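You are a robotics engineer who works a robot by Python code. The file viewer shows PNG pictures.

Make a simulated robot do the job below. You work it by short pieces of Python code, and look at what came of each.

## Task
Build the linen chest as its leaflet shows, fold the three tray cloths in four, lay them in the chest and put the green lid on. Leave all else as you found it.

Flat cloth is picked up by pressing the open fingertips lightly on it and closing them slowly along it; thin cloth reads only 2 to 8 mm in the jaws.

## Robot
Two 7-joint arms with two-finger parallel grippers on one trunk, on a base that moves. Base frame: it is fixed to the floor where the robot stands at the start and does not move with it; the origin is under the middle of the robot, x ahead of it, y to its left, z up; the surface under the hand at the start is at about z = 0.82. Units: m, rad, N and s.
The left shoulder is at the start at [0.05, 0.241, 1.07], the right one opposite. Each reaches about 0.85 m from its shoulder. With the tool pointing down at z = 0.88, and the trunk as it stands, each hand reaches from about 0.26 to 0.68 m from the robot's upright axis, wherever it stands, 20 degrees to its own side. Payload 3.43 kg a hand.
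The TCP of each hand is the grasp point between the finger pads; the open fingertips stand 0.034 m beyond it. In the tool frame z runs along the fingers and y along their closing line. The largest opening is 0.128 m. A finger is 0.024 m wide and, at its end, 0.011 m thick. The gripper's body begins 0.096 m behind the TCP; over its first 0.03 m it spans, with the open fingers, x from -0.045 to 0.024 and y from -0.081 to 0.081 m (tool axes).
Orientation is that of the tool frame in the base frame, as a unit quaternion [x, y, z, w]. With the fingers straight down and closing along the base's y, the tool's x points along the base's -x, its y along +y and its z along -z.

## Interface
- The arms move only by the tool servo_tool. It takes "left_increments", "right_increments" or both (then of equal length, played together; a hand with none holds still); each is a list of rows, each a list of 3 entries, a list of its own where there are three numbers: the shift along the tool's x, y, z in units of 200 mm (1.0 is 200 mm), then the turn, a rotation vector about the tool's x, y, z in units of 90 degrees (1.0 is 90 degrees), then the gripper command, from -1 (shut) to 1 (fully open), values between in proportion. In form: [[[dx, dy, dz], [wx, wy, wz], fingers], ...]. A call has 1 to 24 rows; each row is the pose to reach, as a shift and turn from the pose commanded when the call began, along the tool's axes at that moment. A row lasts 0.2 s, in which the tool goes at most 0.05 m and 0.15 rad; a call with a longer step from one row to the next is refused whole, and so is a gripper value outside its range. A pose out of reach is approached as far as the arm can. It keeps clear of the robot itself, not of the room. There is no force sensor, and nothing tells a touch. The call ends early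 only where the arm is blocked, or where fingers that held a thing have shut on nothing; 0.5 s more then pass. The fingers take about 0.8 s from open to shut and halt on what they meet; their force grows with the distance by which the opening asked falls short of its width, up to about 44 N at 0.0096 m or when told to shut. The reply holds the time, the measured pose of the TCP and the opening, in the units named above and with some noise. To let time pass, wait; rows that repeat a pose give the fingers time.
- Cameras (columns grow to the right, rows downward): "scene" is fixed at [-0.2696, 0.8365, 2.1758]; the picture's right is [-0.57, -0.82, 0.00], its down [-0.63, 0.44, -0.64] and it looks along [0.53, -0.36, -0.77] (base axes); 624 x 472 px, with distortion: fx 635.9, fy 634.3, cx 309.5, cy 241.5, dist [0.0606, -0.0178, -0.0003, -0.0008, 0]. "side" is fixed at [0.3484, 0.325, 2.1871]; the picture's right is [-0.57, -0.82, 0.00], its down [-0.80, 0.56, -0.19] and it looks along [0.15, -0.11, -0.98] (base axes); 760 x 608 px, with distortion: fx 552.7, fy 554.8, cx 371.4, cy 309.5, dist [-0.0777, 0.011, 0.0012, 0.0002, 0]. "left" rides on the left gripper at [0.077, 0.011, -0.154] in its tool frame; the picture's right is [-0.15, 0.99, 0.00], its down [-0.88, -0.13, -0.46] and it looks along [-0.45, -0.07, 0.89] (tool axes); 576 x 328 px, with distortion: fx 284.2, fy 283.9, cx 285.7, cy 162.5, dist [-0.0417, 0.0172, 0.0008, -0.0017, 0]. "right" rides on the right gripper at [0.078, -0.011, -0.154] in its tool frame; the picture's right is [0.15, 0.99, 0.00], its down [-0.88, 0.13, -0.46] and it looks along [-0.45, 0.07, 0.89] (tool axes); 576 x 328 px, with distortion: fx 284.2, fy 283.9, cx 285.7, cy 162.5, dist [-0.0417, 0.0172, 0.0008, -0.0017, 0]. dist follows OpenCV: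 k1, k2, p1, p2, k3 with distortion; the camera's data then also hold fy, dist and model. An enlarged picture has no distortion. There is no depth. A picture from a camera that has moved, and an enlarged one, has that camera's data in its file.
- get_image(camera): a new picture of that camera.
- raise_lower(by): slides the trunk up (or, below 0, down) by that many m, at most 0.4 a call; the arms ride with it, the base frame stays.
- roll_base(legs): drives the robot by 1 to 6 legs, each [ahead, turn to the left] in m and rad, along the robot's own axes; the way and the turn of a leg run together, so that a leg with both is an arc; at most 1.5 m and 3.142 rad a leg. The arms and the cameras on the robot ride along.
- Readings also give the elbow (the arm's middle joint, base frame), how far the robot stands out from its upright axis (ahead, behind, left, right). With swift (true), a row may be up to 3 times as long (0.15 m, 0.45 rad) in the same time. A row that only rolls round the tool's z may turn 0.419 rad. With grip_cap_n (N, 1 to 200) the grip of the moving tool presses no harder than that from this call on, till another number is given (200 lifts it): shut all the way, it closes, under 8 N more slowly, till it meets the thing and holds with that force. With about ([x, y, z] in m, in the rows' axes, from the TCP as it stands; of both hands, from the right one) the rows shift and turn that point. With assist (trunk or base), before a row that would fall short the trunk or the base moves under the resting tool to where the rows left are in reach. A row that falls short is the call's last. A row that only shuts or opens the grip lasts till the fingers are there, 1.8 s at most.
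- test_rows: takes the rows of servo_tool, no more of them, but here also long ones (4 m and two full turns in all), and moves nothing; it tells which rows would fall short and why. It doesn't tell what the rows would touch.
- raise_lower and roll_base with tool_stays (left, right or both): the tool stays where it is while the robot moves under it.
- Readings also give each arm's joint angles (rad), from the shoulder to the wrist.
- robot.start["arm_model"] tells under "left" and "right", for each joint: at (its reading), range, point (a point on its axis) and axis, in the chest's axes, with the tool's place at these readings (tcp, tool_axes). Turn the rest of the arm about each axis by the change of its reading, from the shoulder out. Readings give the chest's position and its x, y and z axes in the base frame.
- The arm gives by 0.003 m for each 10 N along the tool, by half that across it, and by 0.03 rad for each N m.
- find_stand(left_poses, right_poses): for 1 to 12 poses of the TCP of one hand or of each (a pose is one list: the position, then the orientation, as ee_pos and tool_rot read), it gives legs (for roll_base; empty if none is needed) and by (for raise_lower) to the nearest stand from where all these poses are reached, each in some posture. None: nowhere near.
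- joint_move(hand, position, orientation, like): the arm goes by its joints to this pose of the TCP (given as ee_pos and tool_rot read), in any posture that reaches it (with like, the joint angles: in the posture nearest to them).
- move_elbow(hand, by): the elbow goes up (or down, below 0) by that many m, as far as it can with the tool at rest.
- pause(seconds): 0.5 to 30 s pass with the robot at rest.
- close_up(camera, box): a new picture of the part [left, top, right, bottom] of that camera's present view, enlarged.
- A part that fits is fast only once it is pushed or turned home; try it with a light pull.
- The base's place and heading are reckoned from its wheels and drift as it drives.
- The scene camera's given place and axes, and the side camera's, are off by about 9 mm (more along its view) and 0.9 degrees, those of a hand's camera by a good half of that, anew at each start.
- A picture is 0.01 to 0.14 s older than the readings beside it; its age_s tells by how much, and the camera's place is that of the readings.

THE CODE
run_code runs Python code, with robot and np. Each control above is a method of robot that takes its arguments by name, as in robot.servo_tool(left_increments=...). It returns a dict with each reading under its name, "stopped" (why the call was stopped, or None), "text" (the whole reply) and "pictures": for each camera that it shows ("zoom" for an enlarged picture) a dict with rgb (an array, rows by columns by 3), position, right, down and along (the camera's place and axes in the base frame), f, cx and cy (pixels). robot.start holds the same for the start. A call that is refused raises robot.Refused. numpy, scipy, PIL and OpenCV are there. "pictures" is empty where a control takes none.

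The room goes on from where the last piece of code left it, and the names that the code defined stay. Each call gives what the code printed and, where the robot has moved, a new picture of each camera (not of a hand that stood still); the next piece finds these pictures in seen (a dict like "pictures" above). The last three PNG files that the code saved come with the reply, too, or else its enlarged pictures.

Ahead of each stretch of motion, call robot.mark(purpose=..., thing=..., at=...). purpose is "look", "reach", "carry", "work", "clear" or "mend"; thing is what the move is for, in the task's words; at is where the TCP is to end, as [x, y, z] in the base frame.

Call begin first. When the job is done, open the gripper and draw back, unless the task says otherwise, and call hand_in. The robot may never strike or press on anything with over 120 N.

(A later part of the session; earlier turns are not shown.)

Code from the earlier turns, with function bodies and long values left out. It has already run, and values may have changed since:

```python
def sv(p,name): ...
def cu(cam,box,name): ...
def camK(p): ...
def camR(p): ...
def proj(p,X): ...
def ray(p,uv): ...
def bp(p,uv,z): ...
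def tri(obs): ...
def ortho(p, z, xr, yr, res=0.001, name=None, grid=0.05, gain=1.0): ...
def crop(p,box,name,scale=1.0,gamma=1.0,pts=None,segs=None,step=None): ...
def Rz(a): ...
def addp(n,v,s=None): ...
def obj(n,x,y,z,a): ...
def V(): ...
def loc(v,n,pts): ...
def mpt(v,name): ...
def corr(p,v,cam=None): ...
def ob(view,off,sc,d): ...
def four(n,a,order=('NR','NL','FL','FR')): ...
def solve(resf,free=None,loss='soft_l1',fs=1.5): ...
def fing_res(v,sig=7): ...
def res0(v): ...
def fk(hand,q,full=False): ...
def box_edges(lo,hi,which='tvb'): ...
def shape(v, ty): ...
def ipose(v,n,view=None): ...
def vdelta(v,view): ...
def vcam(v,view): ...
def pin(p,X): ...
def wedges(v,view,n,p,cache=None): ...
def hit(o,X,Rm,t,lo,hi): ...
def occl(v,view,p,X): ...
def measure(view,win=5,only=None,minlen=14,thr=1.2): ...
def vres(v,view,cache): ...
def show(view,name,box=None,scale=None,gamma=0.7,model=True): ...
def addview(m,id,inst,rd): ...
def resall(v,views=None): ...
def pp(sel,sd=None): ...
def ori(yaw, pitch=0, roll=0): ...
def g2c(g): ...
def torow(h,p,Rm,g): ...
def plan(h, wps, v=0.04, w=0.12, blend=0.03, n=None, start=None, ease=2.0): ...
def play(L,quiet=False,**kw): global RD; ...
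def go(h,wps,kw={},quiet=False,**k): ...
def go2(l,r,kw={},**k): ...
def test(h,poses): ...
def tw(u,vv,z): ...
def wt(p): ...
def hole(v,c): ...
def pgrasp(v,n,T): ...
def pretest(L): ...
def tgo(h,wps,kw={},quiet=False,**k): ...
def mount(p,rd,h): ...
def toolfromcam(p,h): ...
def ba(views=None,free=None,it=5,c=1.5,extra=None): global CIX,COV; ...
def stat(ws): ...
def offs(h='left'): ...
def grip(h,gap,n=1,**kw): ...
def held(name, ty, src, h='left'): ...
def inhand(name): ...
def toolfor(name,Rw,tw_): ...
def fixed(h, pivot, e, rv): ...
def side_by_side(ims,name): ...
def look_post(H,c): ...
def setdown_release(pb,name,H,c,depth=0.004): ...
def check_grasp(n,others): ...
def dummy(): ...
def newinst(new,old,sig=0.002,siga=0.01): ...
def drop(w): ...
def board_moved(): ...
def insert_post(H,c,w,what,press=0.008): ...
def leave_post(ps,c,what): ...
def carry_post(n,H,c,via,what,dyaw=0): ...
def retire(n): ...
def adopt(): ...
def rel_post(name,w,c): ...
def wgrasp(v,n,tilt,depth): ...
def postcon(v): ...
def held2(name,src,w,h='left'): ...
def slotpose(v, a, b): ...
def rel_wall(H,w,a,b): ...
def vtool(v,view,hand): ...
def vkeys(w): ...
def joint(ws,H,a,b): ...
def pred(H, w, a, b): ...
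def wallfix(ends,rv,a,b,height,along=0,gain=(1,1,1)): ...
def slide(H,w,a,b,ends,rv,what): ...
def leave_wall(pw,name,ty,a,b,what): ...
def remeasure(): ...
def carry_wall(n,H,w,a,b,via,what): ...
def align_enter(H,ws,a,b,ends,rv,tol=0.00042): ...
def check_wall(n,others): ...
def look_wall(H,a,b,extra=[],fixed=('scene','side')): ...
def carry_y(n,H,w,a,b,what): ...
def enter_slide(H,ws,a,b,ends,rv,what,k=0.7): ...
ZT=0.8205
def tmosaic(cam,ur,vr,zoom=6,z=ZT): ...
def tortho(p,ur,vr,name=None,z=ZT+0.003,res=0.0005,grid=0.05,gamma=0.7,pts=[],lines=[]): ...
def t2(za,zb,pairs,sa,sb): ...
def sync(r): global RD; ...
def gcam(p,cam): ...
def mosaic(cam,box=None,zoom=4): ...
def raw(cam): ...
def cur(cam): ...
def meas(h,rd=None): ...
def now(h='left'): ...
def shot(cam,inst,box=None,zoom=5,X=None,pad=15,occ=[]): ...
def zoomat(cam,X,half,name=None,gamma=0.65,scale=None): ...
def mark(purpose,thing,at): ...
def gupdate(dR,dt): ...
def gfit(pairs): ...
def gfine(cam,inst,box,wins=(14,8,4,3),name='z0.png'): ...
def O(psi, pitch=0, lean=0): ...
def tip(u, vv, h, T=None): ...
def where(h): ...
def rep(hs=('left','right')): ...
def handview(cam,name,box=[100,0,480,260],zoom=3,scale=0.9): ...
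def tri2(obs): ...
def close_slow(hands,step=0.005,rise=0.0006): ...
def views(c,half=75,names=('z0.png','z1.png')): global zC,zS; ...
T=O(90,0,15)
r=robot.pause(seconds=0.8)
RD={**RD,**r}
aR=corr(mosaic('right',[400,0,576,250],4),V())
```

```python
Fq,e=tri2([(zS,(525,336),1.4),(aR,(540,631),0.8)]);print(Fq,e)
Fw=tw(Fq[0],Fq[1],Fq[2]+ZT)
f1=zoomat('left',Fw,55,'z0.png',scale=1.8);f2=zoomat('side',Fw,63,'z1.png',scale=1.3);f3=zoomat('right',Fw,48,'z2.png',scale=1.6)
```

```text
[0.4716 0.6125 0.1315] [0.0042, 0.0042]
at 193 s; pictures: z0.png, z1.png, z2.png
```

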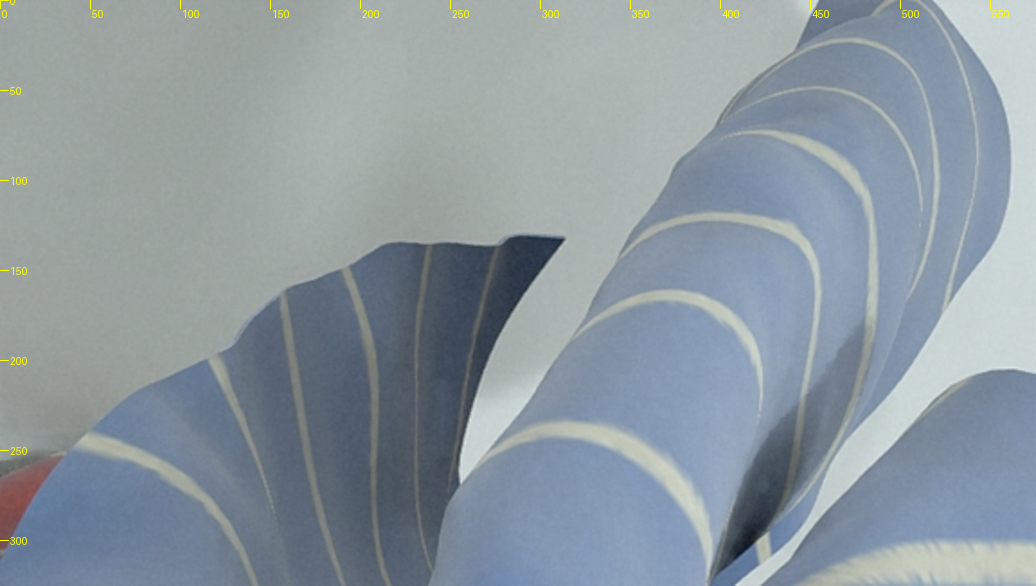

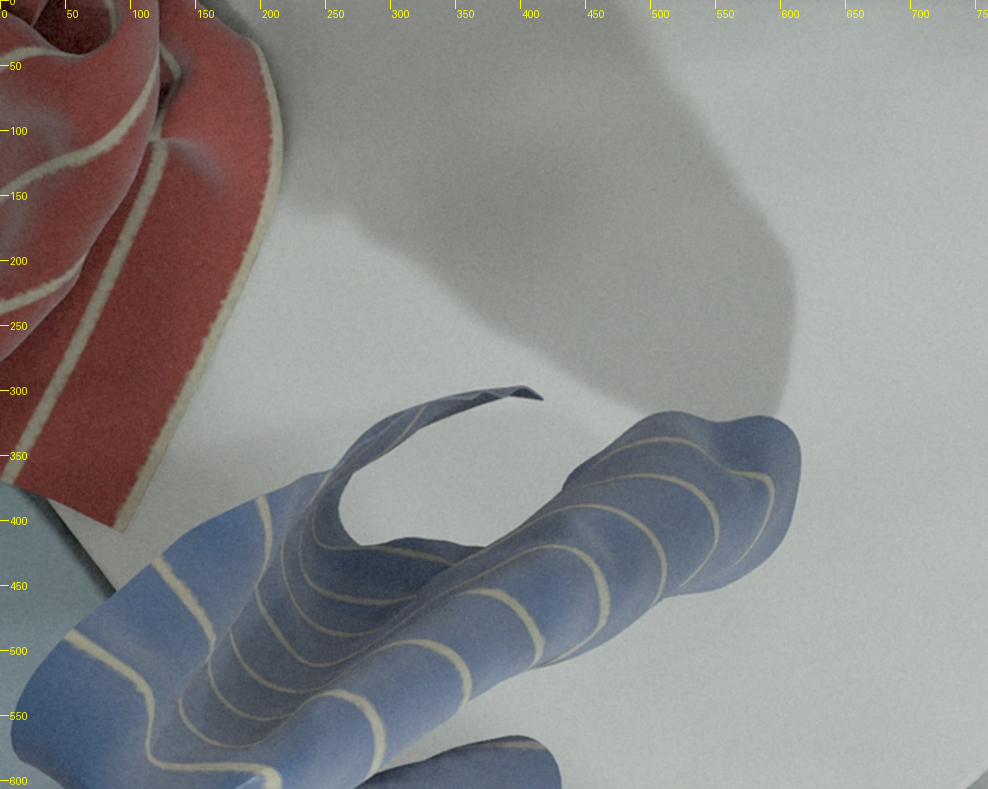

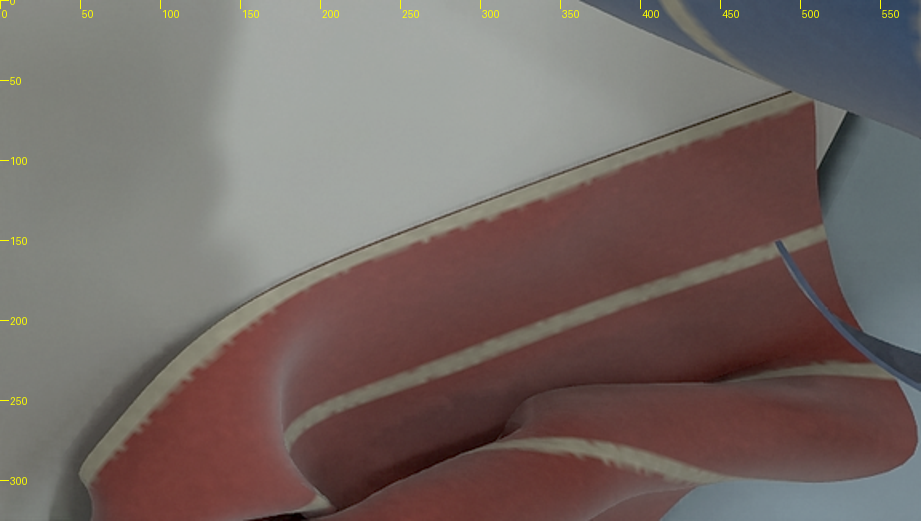

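```python
print('F',tri2([(f1,(566,238),1.8),(f2,(543,400),1.3),(f3,(777,242),1.6)]))
def curve3(za,sa,ua,zb,sb,poly):
    # point ua of view a against a polyline of view b
    poly=np.array(poly,float);pts=np.concatenate([np.linspace(poly[i],poly[i+1],30) for i in range(len(poly)-1)])
    r=[tri2([(za,ua,sa),(zb,u,sb)]) for u in pts];i=int(np.argmin([x[1][0] for x in r]));return r[i][0],r[i][1][0],pts[i]
side_edge=[(543,400),(522,387),(480,391),(425,405),(385,422),(355,446),(332,470),(262,497),(158,557)]
for u in[(497,246),(429,245),(346,269),(283,293),(211,357),(80,437)]: print('side edge',curve3(f1,1.8,u,f2,1.3,side_edge))
plain=[(543,400),(522,397),(470,410),(420,432),(385,455),(353,475),(340,505),(345,530),(360,545)]
for u in[(535,280),(500,335),(475,400),(460,460)]: print('plain',curve3(f1,1.8,u,f2,1.3,plain))
print('D',tri2([(zC,(643,603),1.7),(aR,(452,384),0.8)]))
print('E',tri2([(zC,(420,374),1.7),(zS,(400,650),1.4)]))
```

```text
F (array([0.4604, 0.6029, 0.1415]), [0.0009, 0.0004, 0.0006])
side edge (array([0.4678, 0.6019, 0.1631]), 0.0001, array([510.4138, 388.1034]))
side edge (array([0.4701, 0.5983, 0.2067]), 0.0, array([474.3103, 392.4483]))
side edge (array([0.4727, 0.5977, 0.2509]), 0.0, array([425., 405.]))
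side edge (array([0.4732, 0.5978, 0.2838]), 0.0, array([387.7586, 420.8276]))
side edge (array([0.4692, 0.6007, 0.3332]), 0.0001, array([329.5862, 470.931 ]))
side edge (array([0.4716, 0.6033, 0.3743]), 0.0002, array([262., 497.]))
plain (array([0.4665, 0.6097, 0.1383]), 0.0001, array([513.0345, 399.2414]))
plain (array([0.4712, 0.6169, 0.1518]), 0.0001, array([470., 410.]))
plain (array([0.4743, 0.6258, 0.1637]), 0.0001, array([426.8966, 428.9655]))
plain (array([0.4752, 0.6337, 0.1778]), 0.0, array([387.4138, 453.4138]))
D (array([0.3872, 0.6148, 0.0476]), [0.0002, 0.0002])
E (array([0.3966, 0.6761, 0.3039]), [0.0036, 0.0036])
at 193 s; pictures: none, as the robot has not moved
```

```python
for nm,hh,us in[('s9',0.10,[(600,465),(665,438),(740,470),(772,490)]),('s8',0.14,[(570,490),(660,475),(718,530)]),('s7',0.18,[(480,548),(520,520),(590,506),(665,570)]),('loop',0.11,[(353,475),(340,505),(360,545),(420,538),(480,547)]),('plain',0.135,[(543,400),(470,410),(420,432),(385,455)])]:
    print(nm,[tuple(wt(x)[:2].round(3)) for x in bp(f2,np.array(us)/1.3,ZT+hh)].__repr__().replace('np.float64',''))
def testp(h,wps,**k):
    L=plan(h,wps,**k);L=L if len(L)<=24 else [L[int(i)] for i in np.linspace(0,len(L)-1,24)]
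    return robot.test_rows(**{h+'_increments':[torow(h,*q) for q in L]})['text']
Tf=O(-100,-70);g=tip(0.478,0.632,0.152,Tf)
print(wt(Tf[:,2]),testp('right',[(g-0.10*Tf[:,2]+[0,0,0.01],Tf),(g,Tf)]));dummy()
```

```text
s9 [((0.438), (0.612)), ((0.432), (0.593)), ((0.41), (0.582)), ((0.4), (0.579))]
s8 [((0.437), (0.612)), ((0.423), (0.591)), ((0.401), (0.588))]
s7 [((0.439), (0.629)), ((0.438), (0.617)), ((0.428), (0.6)), ((0.402), (0.595))]
loop [((0.482), (0.665)), ((0.478), (0.673)), ((0.466), (0.675)), ((0.456), (0.661)), ((0.443), (0.649))]
plain [((0.461), (0.604)), ((0.472), (0.622)), ((0.477), (0.636)), ((0.478), (0.647))]
[ 0.1632  0.9254 -0.342 ] every row is in reach
at 193 s; pictures: scene, side, d.png
```

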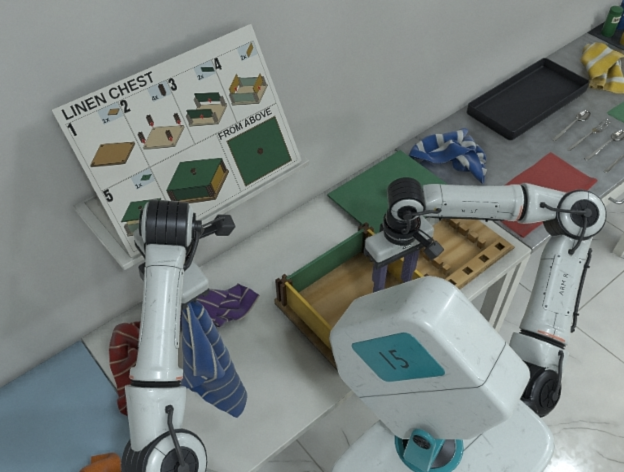

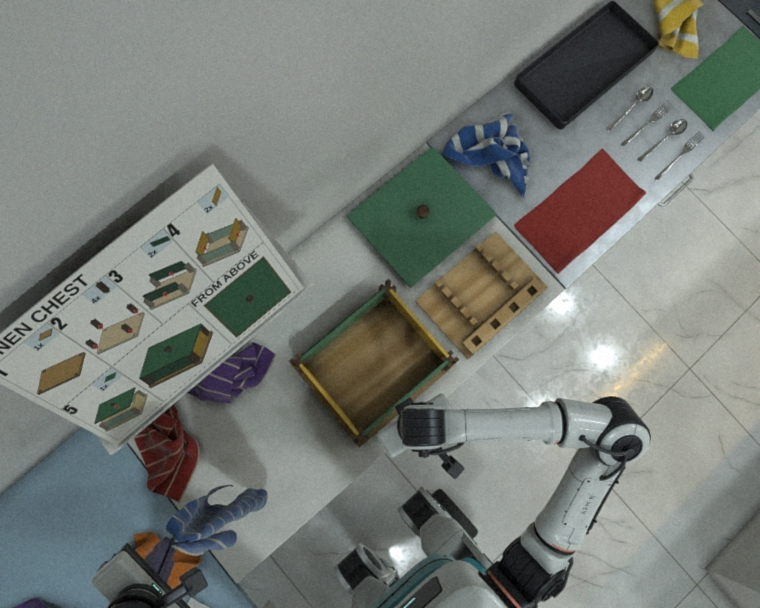

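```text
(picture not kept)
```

```python
Tf=O(-101,-70);g=tip(0.4755,0.632,0.152,Tf)
mark('reach','blue tray cloth',g)
tgo('right',[(g-0.13*Tf[:,2]+[0,0,0.01],Tf,0.038),(g-0.065*Tf[:,2],Tf,None,0.7)])
f3=handview('right','z0.png',[170,20,420,200],4,1.0);f2=zoomat('side',Fw,63,'z1.png',scale=1.2);f1=zoomat('left',Fw,55,'z2.png',scale=1.4)
```

```text
right t=197.4 tip [0.4634 0.5726 0.1741] err [-0.4  0.5 -0.2] gap 0.0389 q [ 1.67  0.61 -1.92  1.68 -0.15  0.31 -1.48] elb [0.26 0.08 1.18]
at 197 s; pictures: scene, right, side, z0.png, z1.png, z2.png
```

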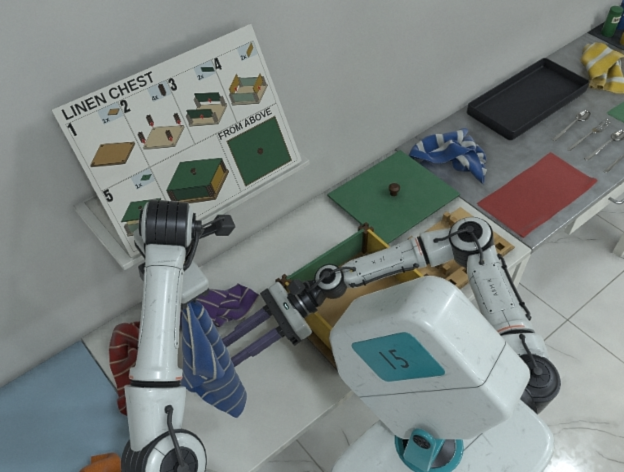

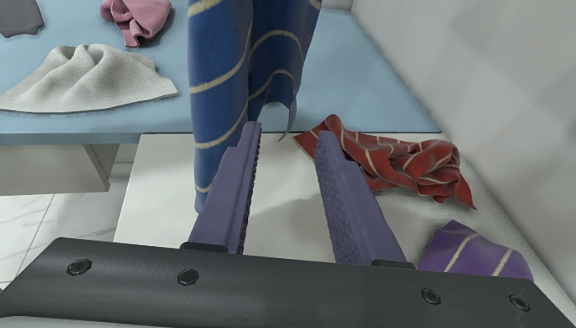

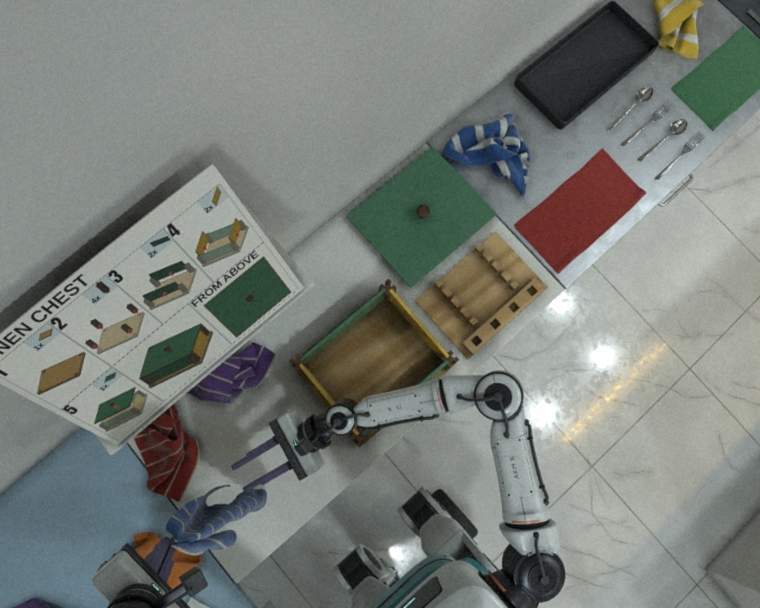

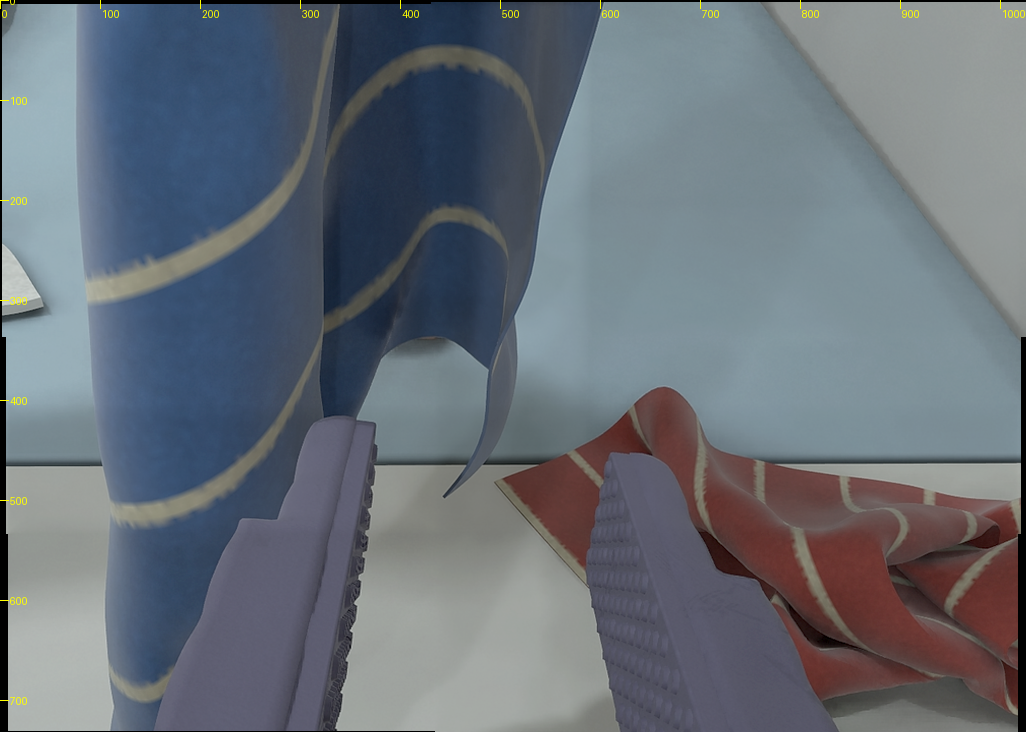

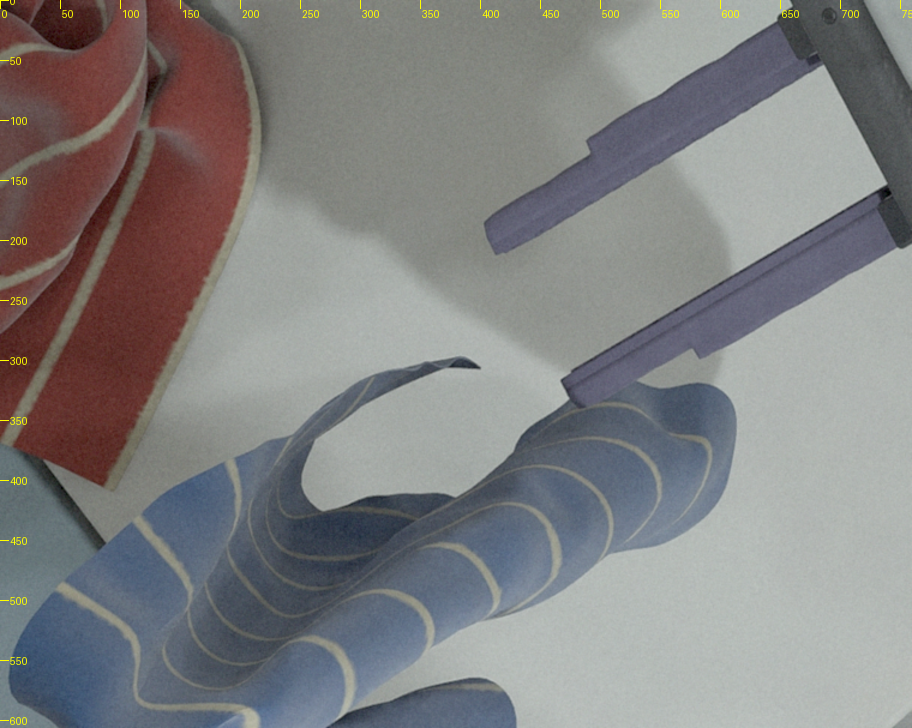

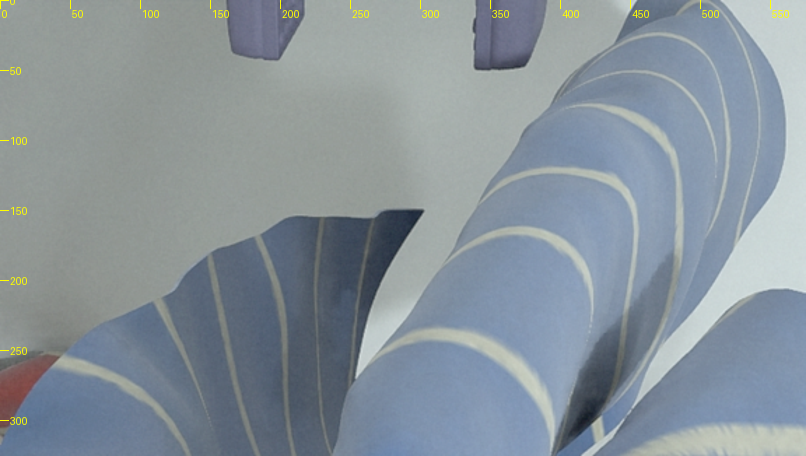

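```python
Fq,e=tri2([(f1,(423,210),1.4),(f2,(481,369),1.2),(f3,(443,497),1.0)]);print(Fq,e)
g=tip(Fq[0]+0.014,Fq[1]+0.030,Fq[2]+0.008,Tf)
tgo('right',[(g,Tf)],v=0.025)
grip('right',0.0)
f3=handview('right','z0.png',[170,20,420,200],4,0.8);f2=zoomat('side',Fw,63,'z1.png',scale=1.0)
```

```text
[0.4654 0.6082 0.1379] [0.0007, 0.0005, 0.0012]
right t=198.7 tip [0.4788 0.6389 0.1455] err [-0.5  0.7 -0.4] gap 0.0389 q [ 1.59  0.39 -1.91  1.5  -0.09  0.26 -1.53] elb [0.29 0.14 1.15]
right t=199.7 tip [0.4792 0.6383 0.1463] err [-0.2  0.1  0.3] gap 0.0019 q [ 1.59  0.39 -1.91  1.5  -0.09  0.26 -1.53] elb [0.29 0.14 1.15]
at 200 s; pictures: scene, right, side, z0.png, z1.png
```

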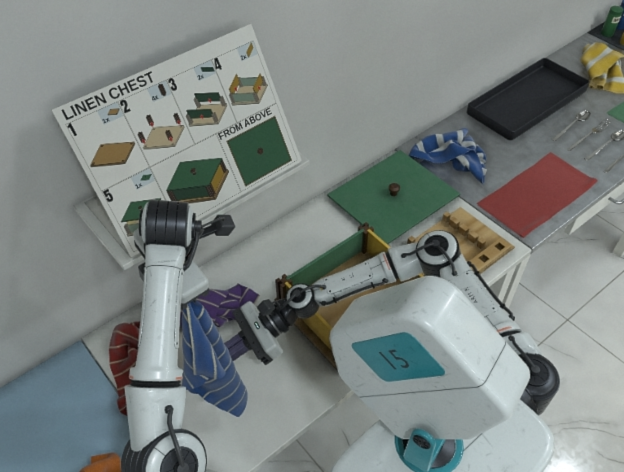

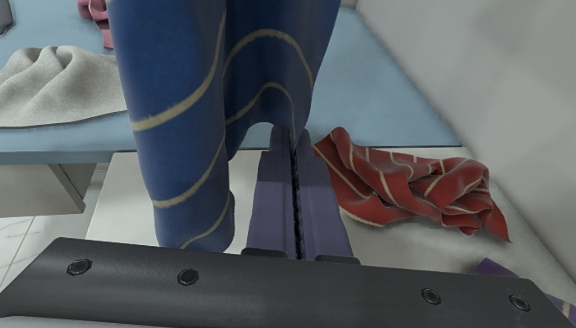

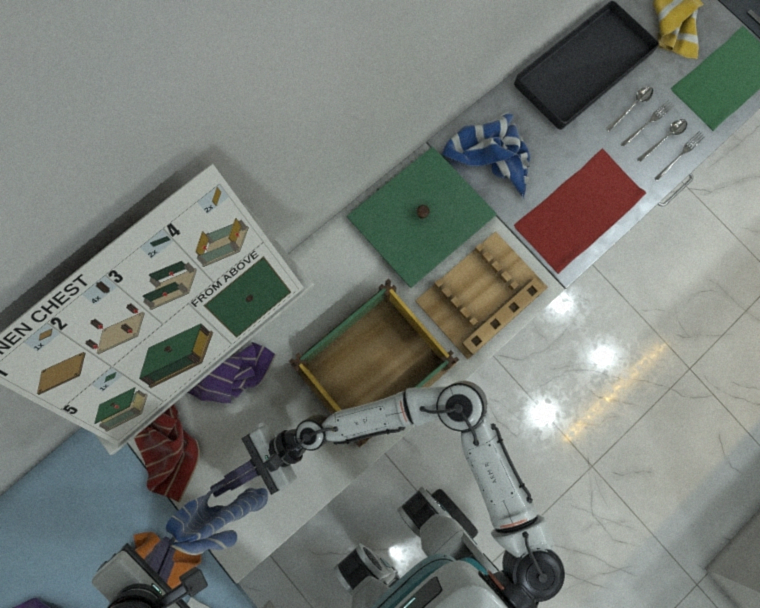

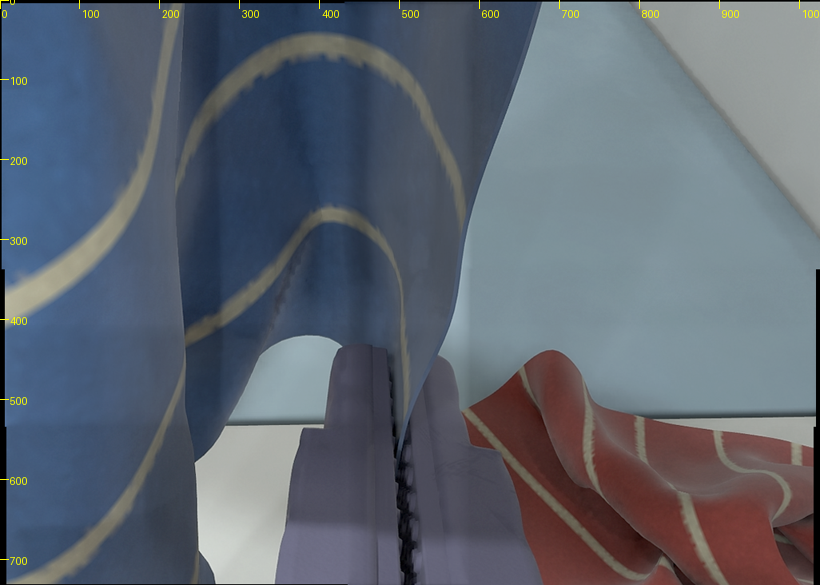

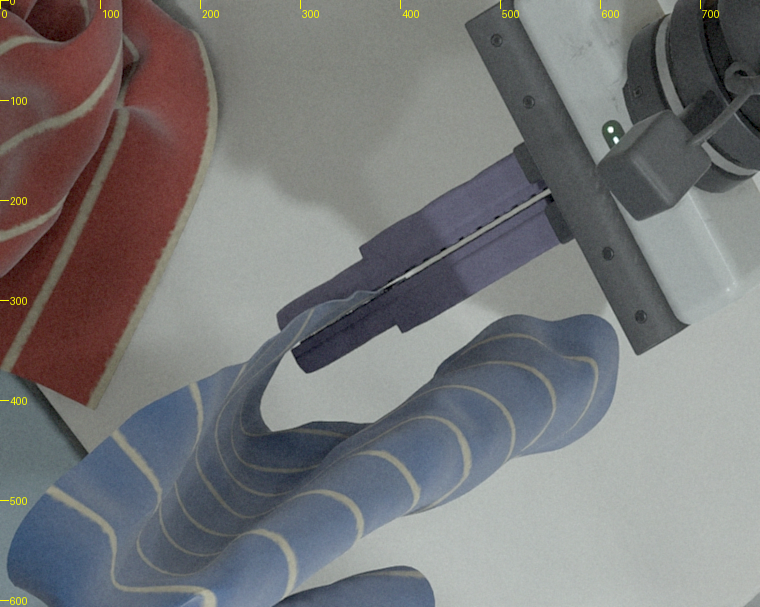

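```python
def tgo2(l,r,kw={},quiet=False,**k):
    n=max(len(plan('left',l,**k)),len(plan('right',r,**k)));k['n']=n
    L={'left':plan('left',l,**k),'right':plan('right',r,**k)}
    if not pretest(L): raise RuntimeError('not in reach')
    return play(L,quiet=quiet,**kw)
Tl=O(90,0,12);Tr=O(-90,0,12)
mark('work','blue tray cloth',tip(0.39,0.395,0.345,Tr))
tgo2([(tip(0.39,0.735,0.315,Tl),Tl)],[(tip(0.39,0.395,0.345,Tr),Tr)],v=0.035,w=0.11)
views((0.40,0.565,1.0),110)
```

```text
left t=203.0 tip [0.3898 0.7352 0.3154] err [-0.   0.2  0.4] gap 0.0024 q [ 2.39  0.85 -1.84  1.73 -1.14  1.7  -0.73] elb [0.14 0.95 1.31]
right t=203.0 tip [0.3899 0.3946 0.3457] err [-0.  -0.4  0.7] gap 0.0019 q [ 2.62  0.33 -2.1   1.54 -0.78  1.47 -0.62] elb [0.15 0.16 1.41]
at 204 s; pictures: scene, right, left, side, z0.png, z1.png
```

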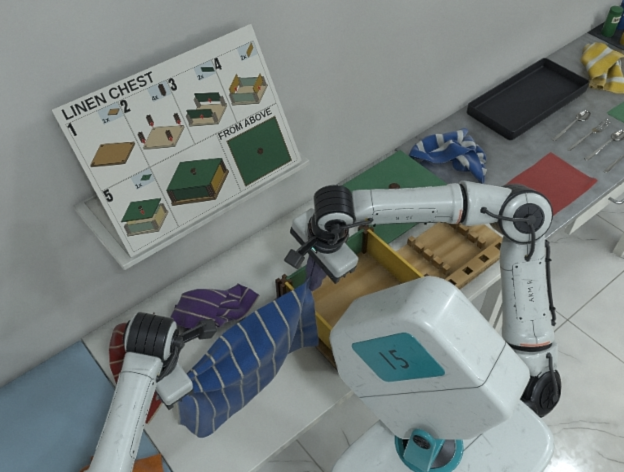

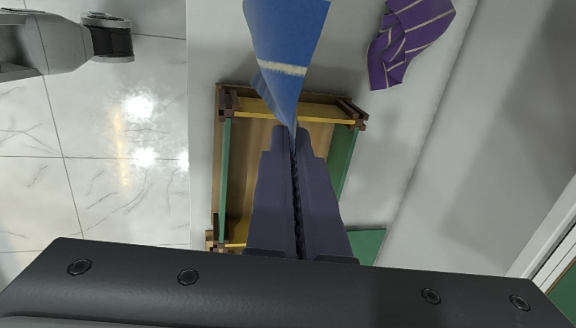

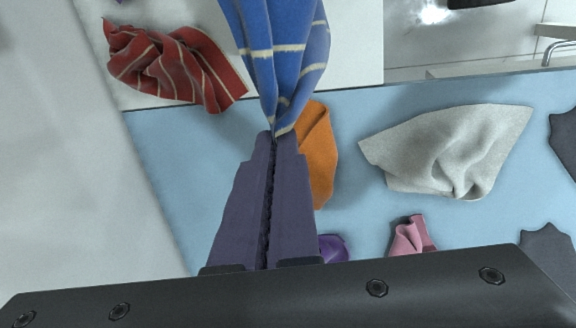

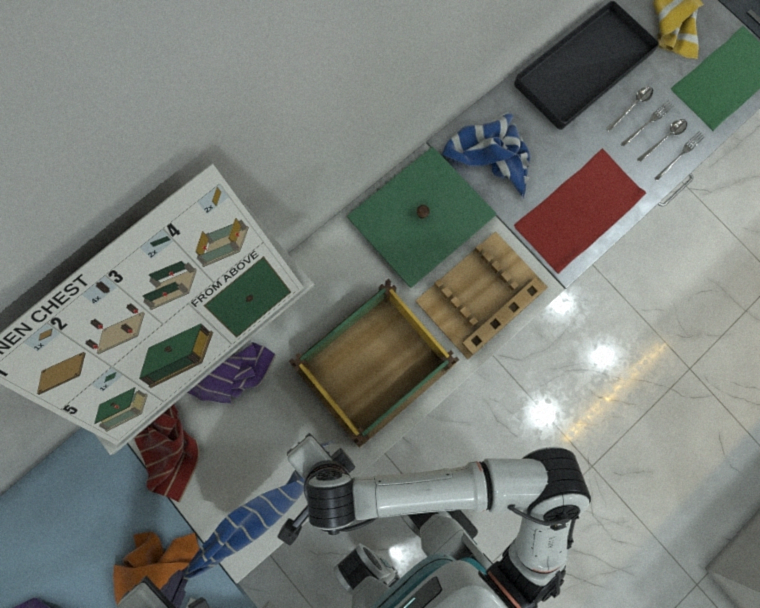

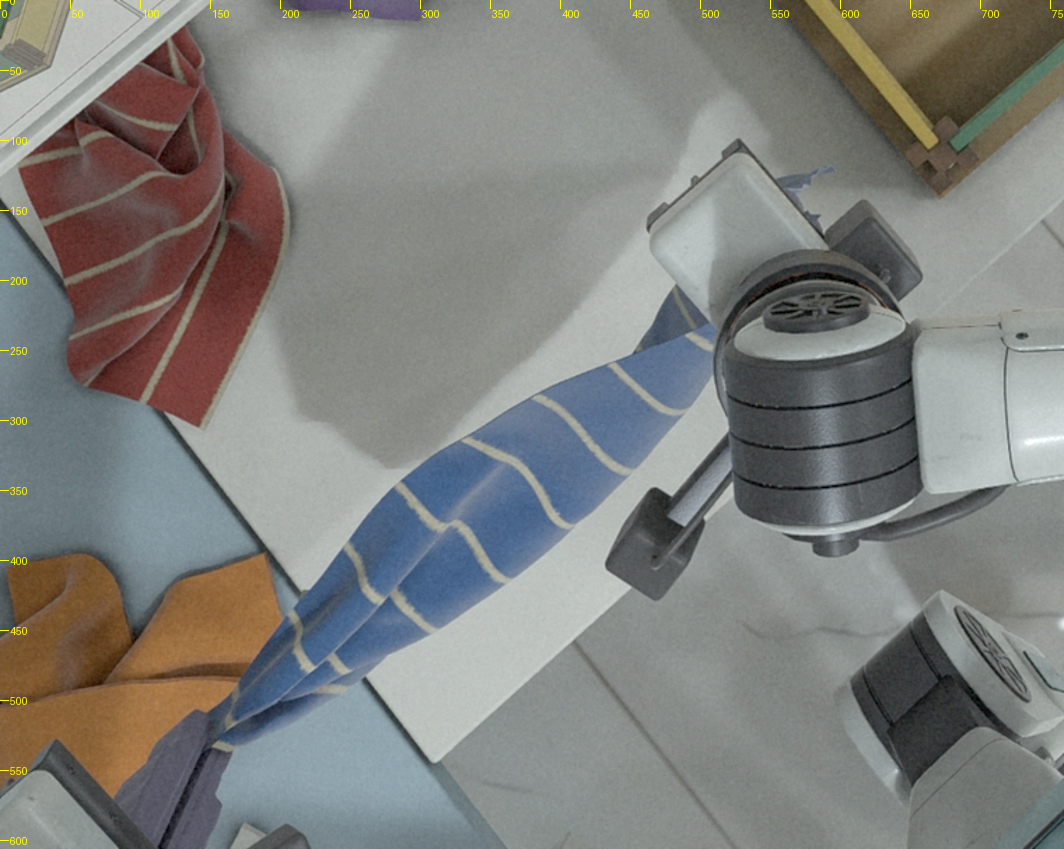

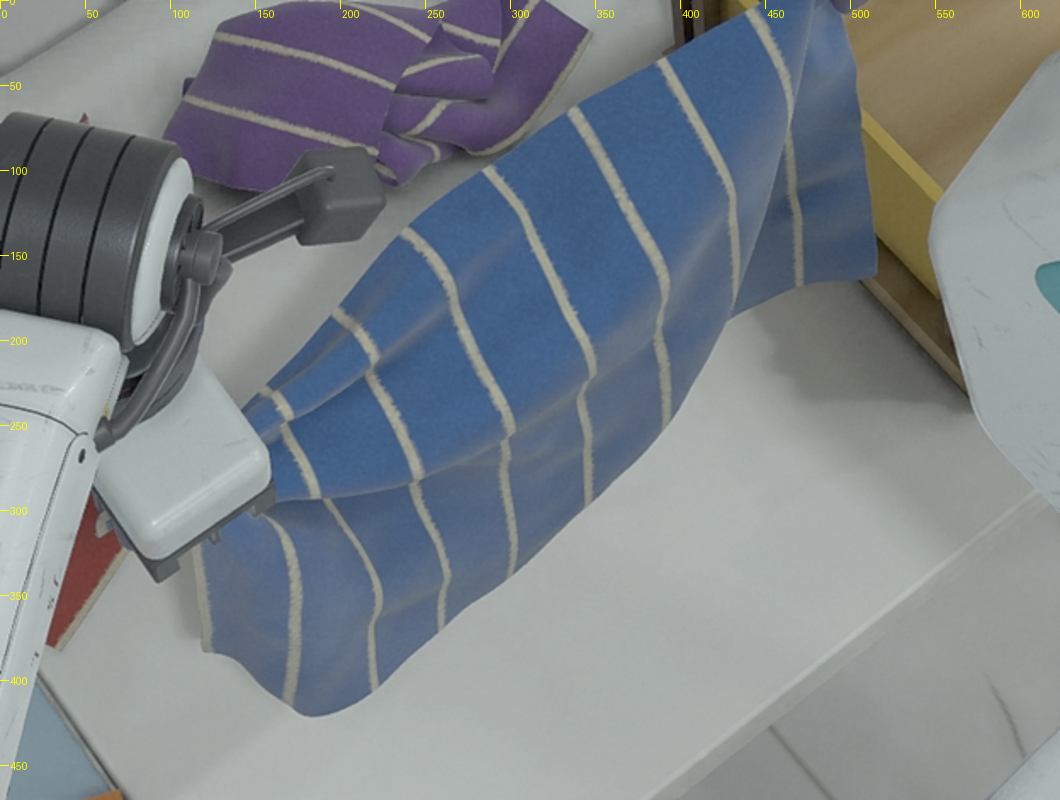

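```python
top=[]
for a,b in[((292,613),(265,388)),((346,545),(337,305)),((398,482),(406,228)),((462,438),(487,168)),((534,396),(572,107)),((610,364),(660,59)),((685,335),(750,10))]:
    q,e=tri2([(zS,a,1.4),(zC,b,1.7)]);top.append(q);print(q,e)
print(np.linalg.norm(np.diff(top,axis=0),axis=1))
print('D',tri2([(zS,(833,168),1.4),(zC,(877,274),1.7)]))
print('E',tri2([(zS,(305,590),1.4),(zC,(204,650),1.7)]))
handview('left','z0.png',[170,0,400,170],4,1.0);handview('right','z1.png',[170,0,400,170],4,1.0)
```

```text
[0.4053 0.6715 0.3099] [0.0001, 0.0001]
[0.4119 0.6326 0.32  ] [0.0, 0.0]
[0.4173 0.5956 0.3306] [0.0001, 0.0001]
[0.4128 0.5594 0.3426] [0.0005, 0.0005]
[0.4059 0.5217 0.3566] [0.0, 0.0]
[0.3946 0.4862 0.3687] [0.0001, 0.0001]
[0.3824 0.4515 0.3833] [0.0005, 0.0005]
[0.0408 0.0389 0.0384 0.0408 0.0391 0.0397]
D (array([0.3946, 0.38  , 0.0935]), [0.0031, 0.0031])
E (array([0.4143, 0.7251, 0.1353]), [0.0017, 0.0017])
at 204 s; pictures: z0.png, z1.png
```

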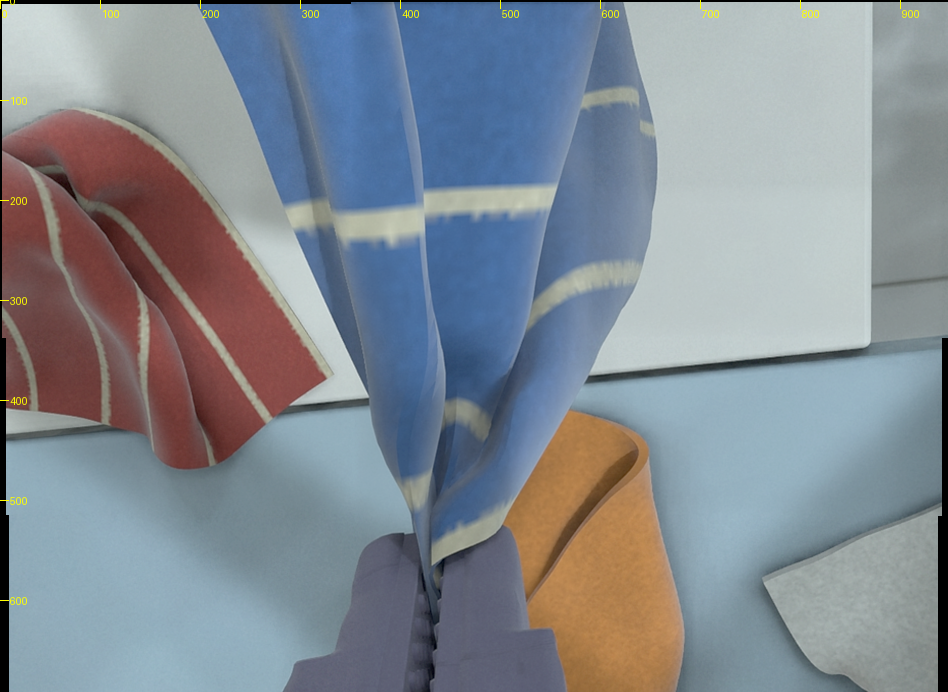

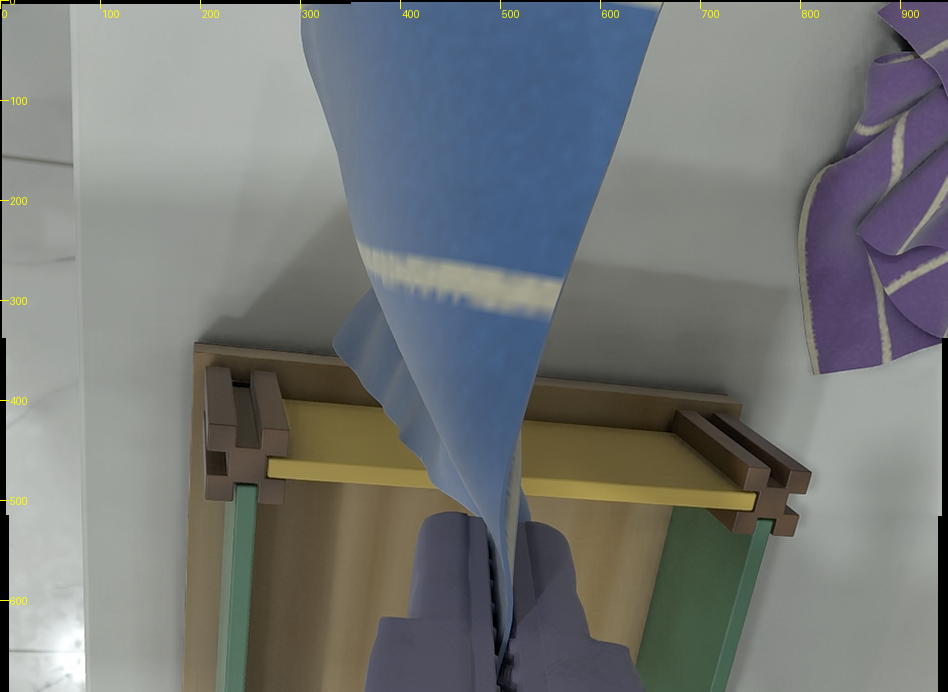

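```python
Tr=O(-90,0,15);Tl=O(95,-55)
mark('mend','blue tray cloth',tip(0.42,0.70,0.17,Tl))
tgo2([(tip(0.41,0.63,0.185,Tl),Tl)],[(tip(0.42,0.52,0.48,Tr),Tr)],v=0.035,w=0.11)
grip('left',0.04,quiet=True)
Tl2=O(100,-68)
tgo('left',[(tip(0.41,0.71,0.19,Tl2),Tl2)],v=0.03)
r=robot.pause(seconds=1.0);RD={**RD,**r}
views((0.42,0.54,0.99),95)
f1=handview('left','z2.png',[130,0,450,230],3,1.0)
```

```text
PRETEST right hand would fall short: row 11 (row 11: the arm would meet the robot's body; short by 0.008 m and 0.0 rad; the last pose is in reach with the trunk moved by 0.05 m; with assist the robot looks for a place from which the rows are in reach)
Traceback (most recent call last):
  File "code83", line 4, in <module>
    tgo2([(tip(0.41,0.63,0.185,Tl),Tl)],[(tip(0.42,0.52,0.48,Tr),Tr)],v=0.035,w=0.11)
    ~~~~^^^^^^^^^^^^^^^^^^^^^^^^^^^^^^^^^^^^^^^^^^^^^^^^^^^^^^^^^^^^^^^^^^^^^^^^^^^^^
  File "code81", line 5, in tgo2
    if not pretest(L): raise RuntimeError('not in reach')
                       ^^^^^^^^^^^^^^^^^^^^^^^^^^^^^^^^^^
RuntimeError: not in reach
at 204 s; pictures: scene, side
```

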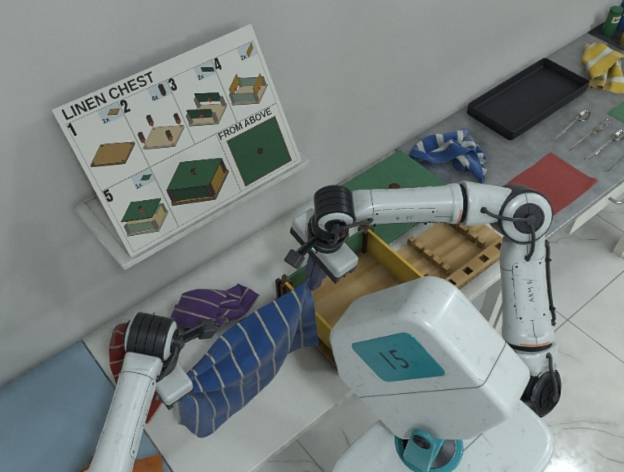

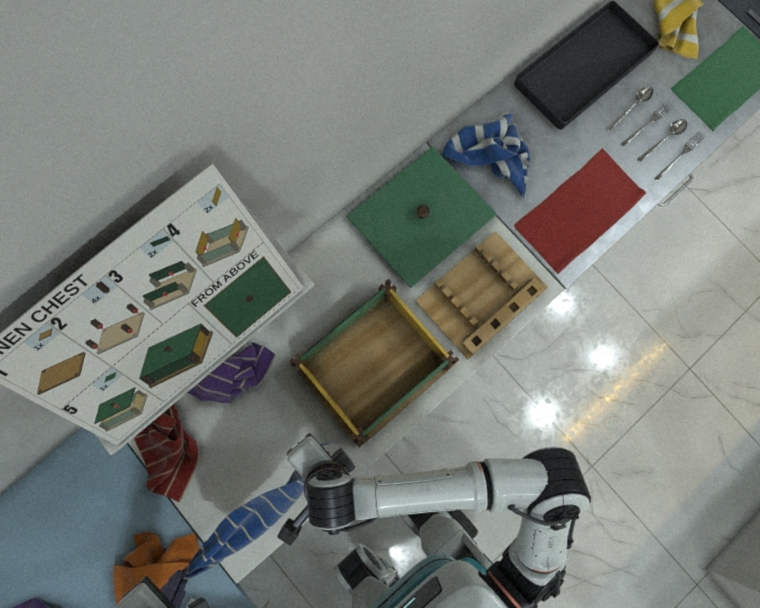

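```python
best=None
for uu,vv,hh,ln in[(0.44,0.50,0.47,12),(0.45,0.48,0.47,15),(0.45,0.46,0.47,15),(0.44,0.48,0.46,20)]:
    Tr=O(-90,0,ln);t=testp('right',[(tip(uu,vv,hh,Tr),Tr)]);print(uu,vv,hh,ln,t[:120])
    if best is None and 'every row' in t: best=(uu,vv,hh,Tr)
uu,vv,hh,Tr=best
tgo2([(tip(uu-0.01,vv+0.11,0.18,Tl),Tl)],[(tip(uu,vv,hh,Tr),Tr)],v=0.035,w=0.11)
grip('left',0.04,quiet=True)
Tl2=O(100,-68)
tgo('left',[(tip(uu-0.01,vv+0.18,0.18,Tl2),Tl2)],v=0.03)
r=robot.pause(seconds=1.0);RD={**RD,**r}
views((0.42,0.54,0.99),95)
f1=handview('left','z2.png',[130,0,450,230],3,1.0)
```

```text
0.44 0.5 0.47 12 right hand would fall short: row 6 (row 6: the arm would meet the robot's body; short by 0.013 m and 0.0 rad; the last p
0.45 0.48 0.47 15 every row is in reach
0.45 0.46 0.47 15 every row is in reach
0.44 0.48 0.46 20 every row is in reach
left t=207.1 tip [0.4409 0.59   0.181 ] err [0.8 0.1 0.8] gap 0.0024 q [ 1.7   1.   -1.74  1.66 -0.65  0.94 -1.17] elb [0.17 0.98 1.18]
right t=207.1 tip [0.45   0.4797 0.4695] err [-0.  -0.2 -0.5] gap 0.0019 q [ 2.47 -0.21 -2.03  0.44 -0.79  1.9  -0.93] elb [0.18 0.32 1.38]
left t=210.1 tip [0.4397 0.6598 0.1796] err [-0.4 -0.2 -0.4] gap 0.0405 q [ 1.48  1.2  -1.62  1.62 -0.41  0.98 -1.47] elb [0.12 1.01 1.14]
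at 211 s; pictures: scene, right, left, side, z0.png, z1.png, z2.png
```

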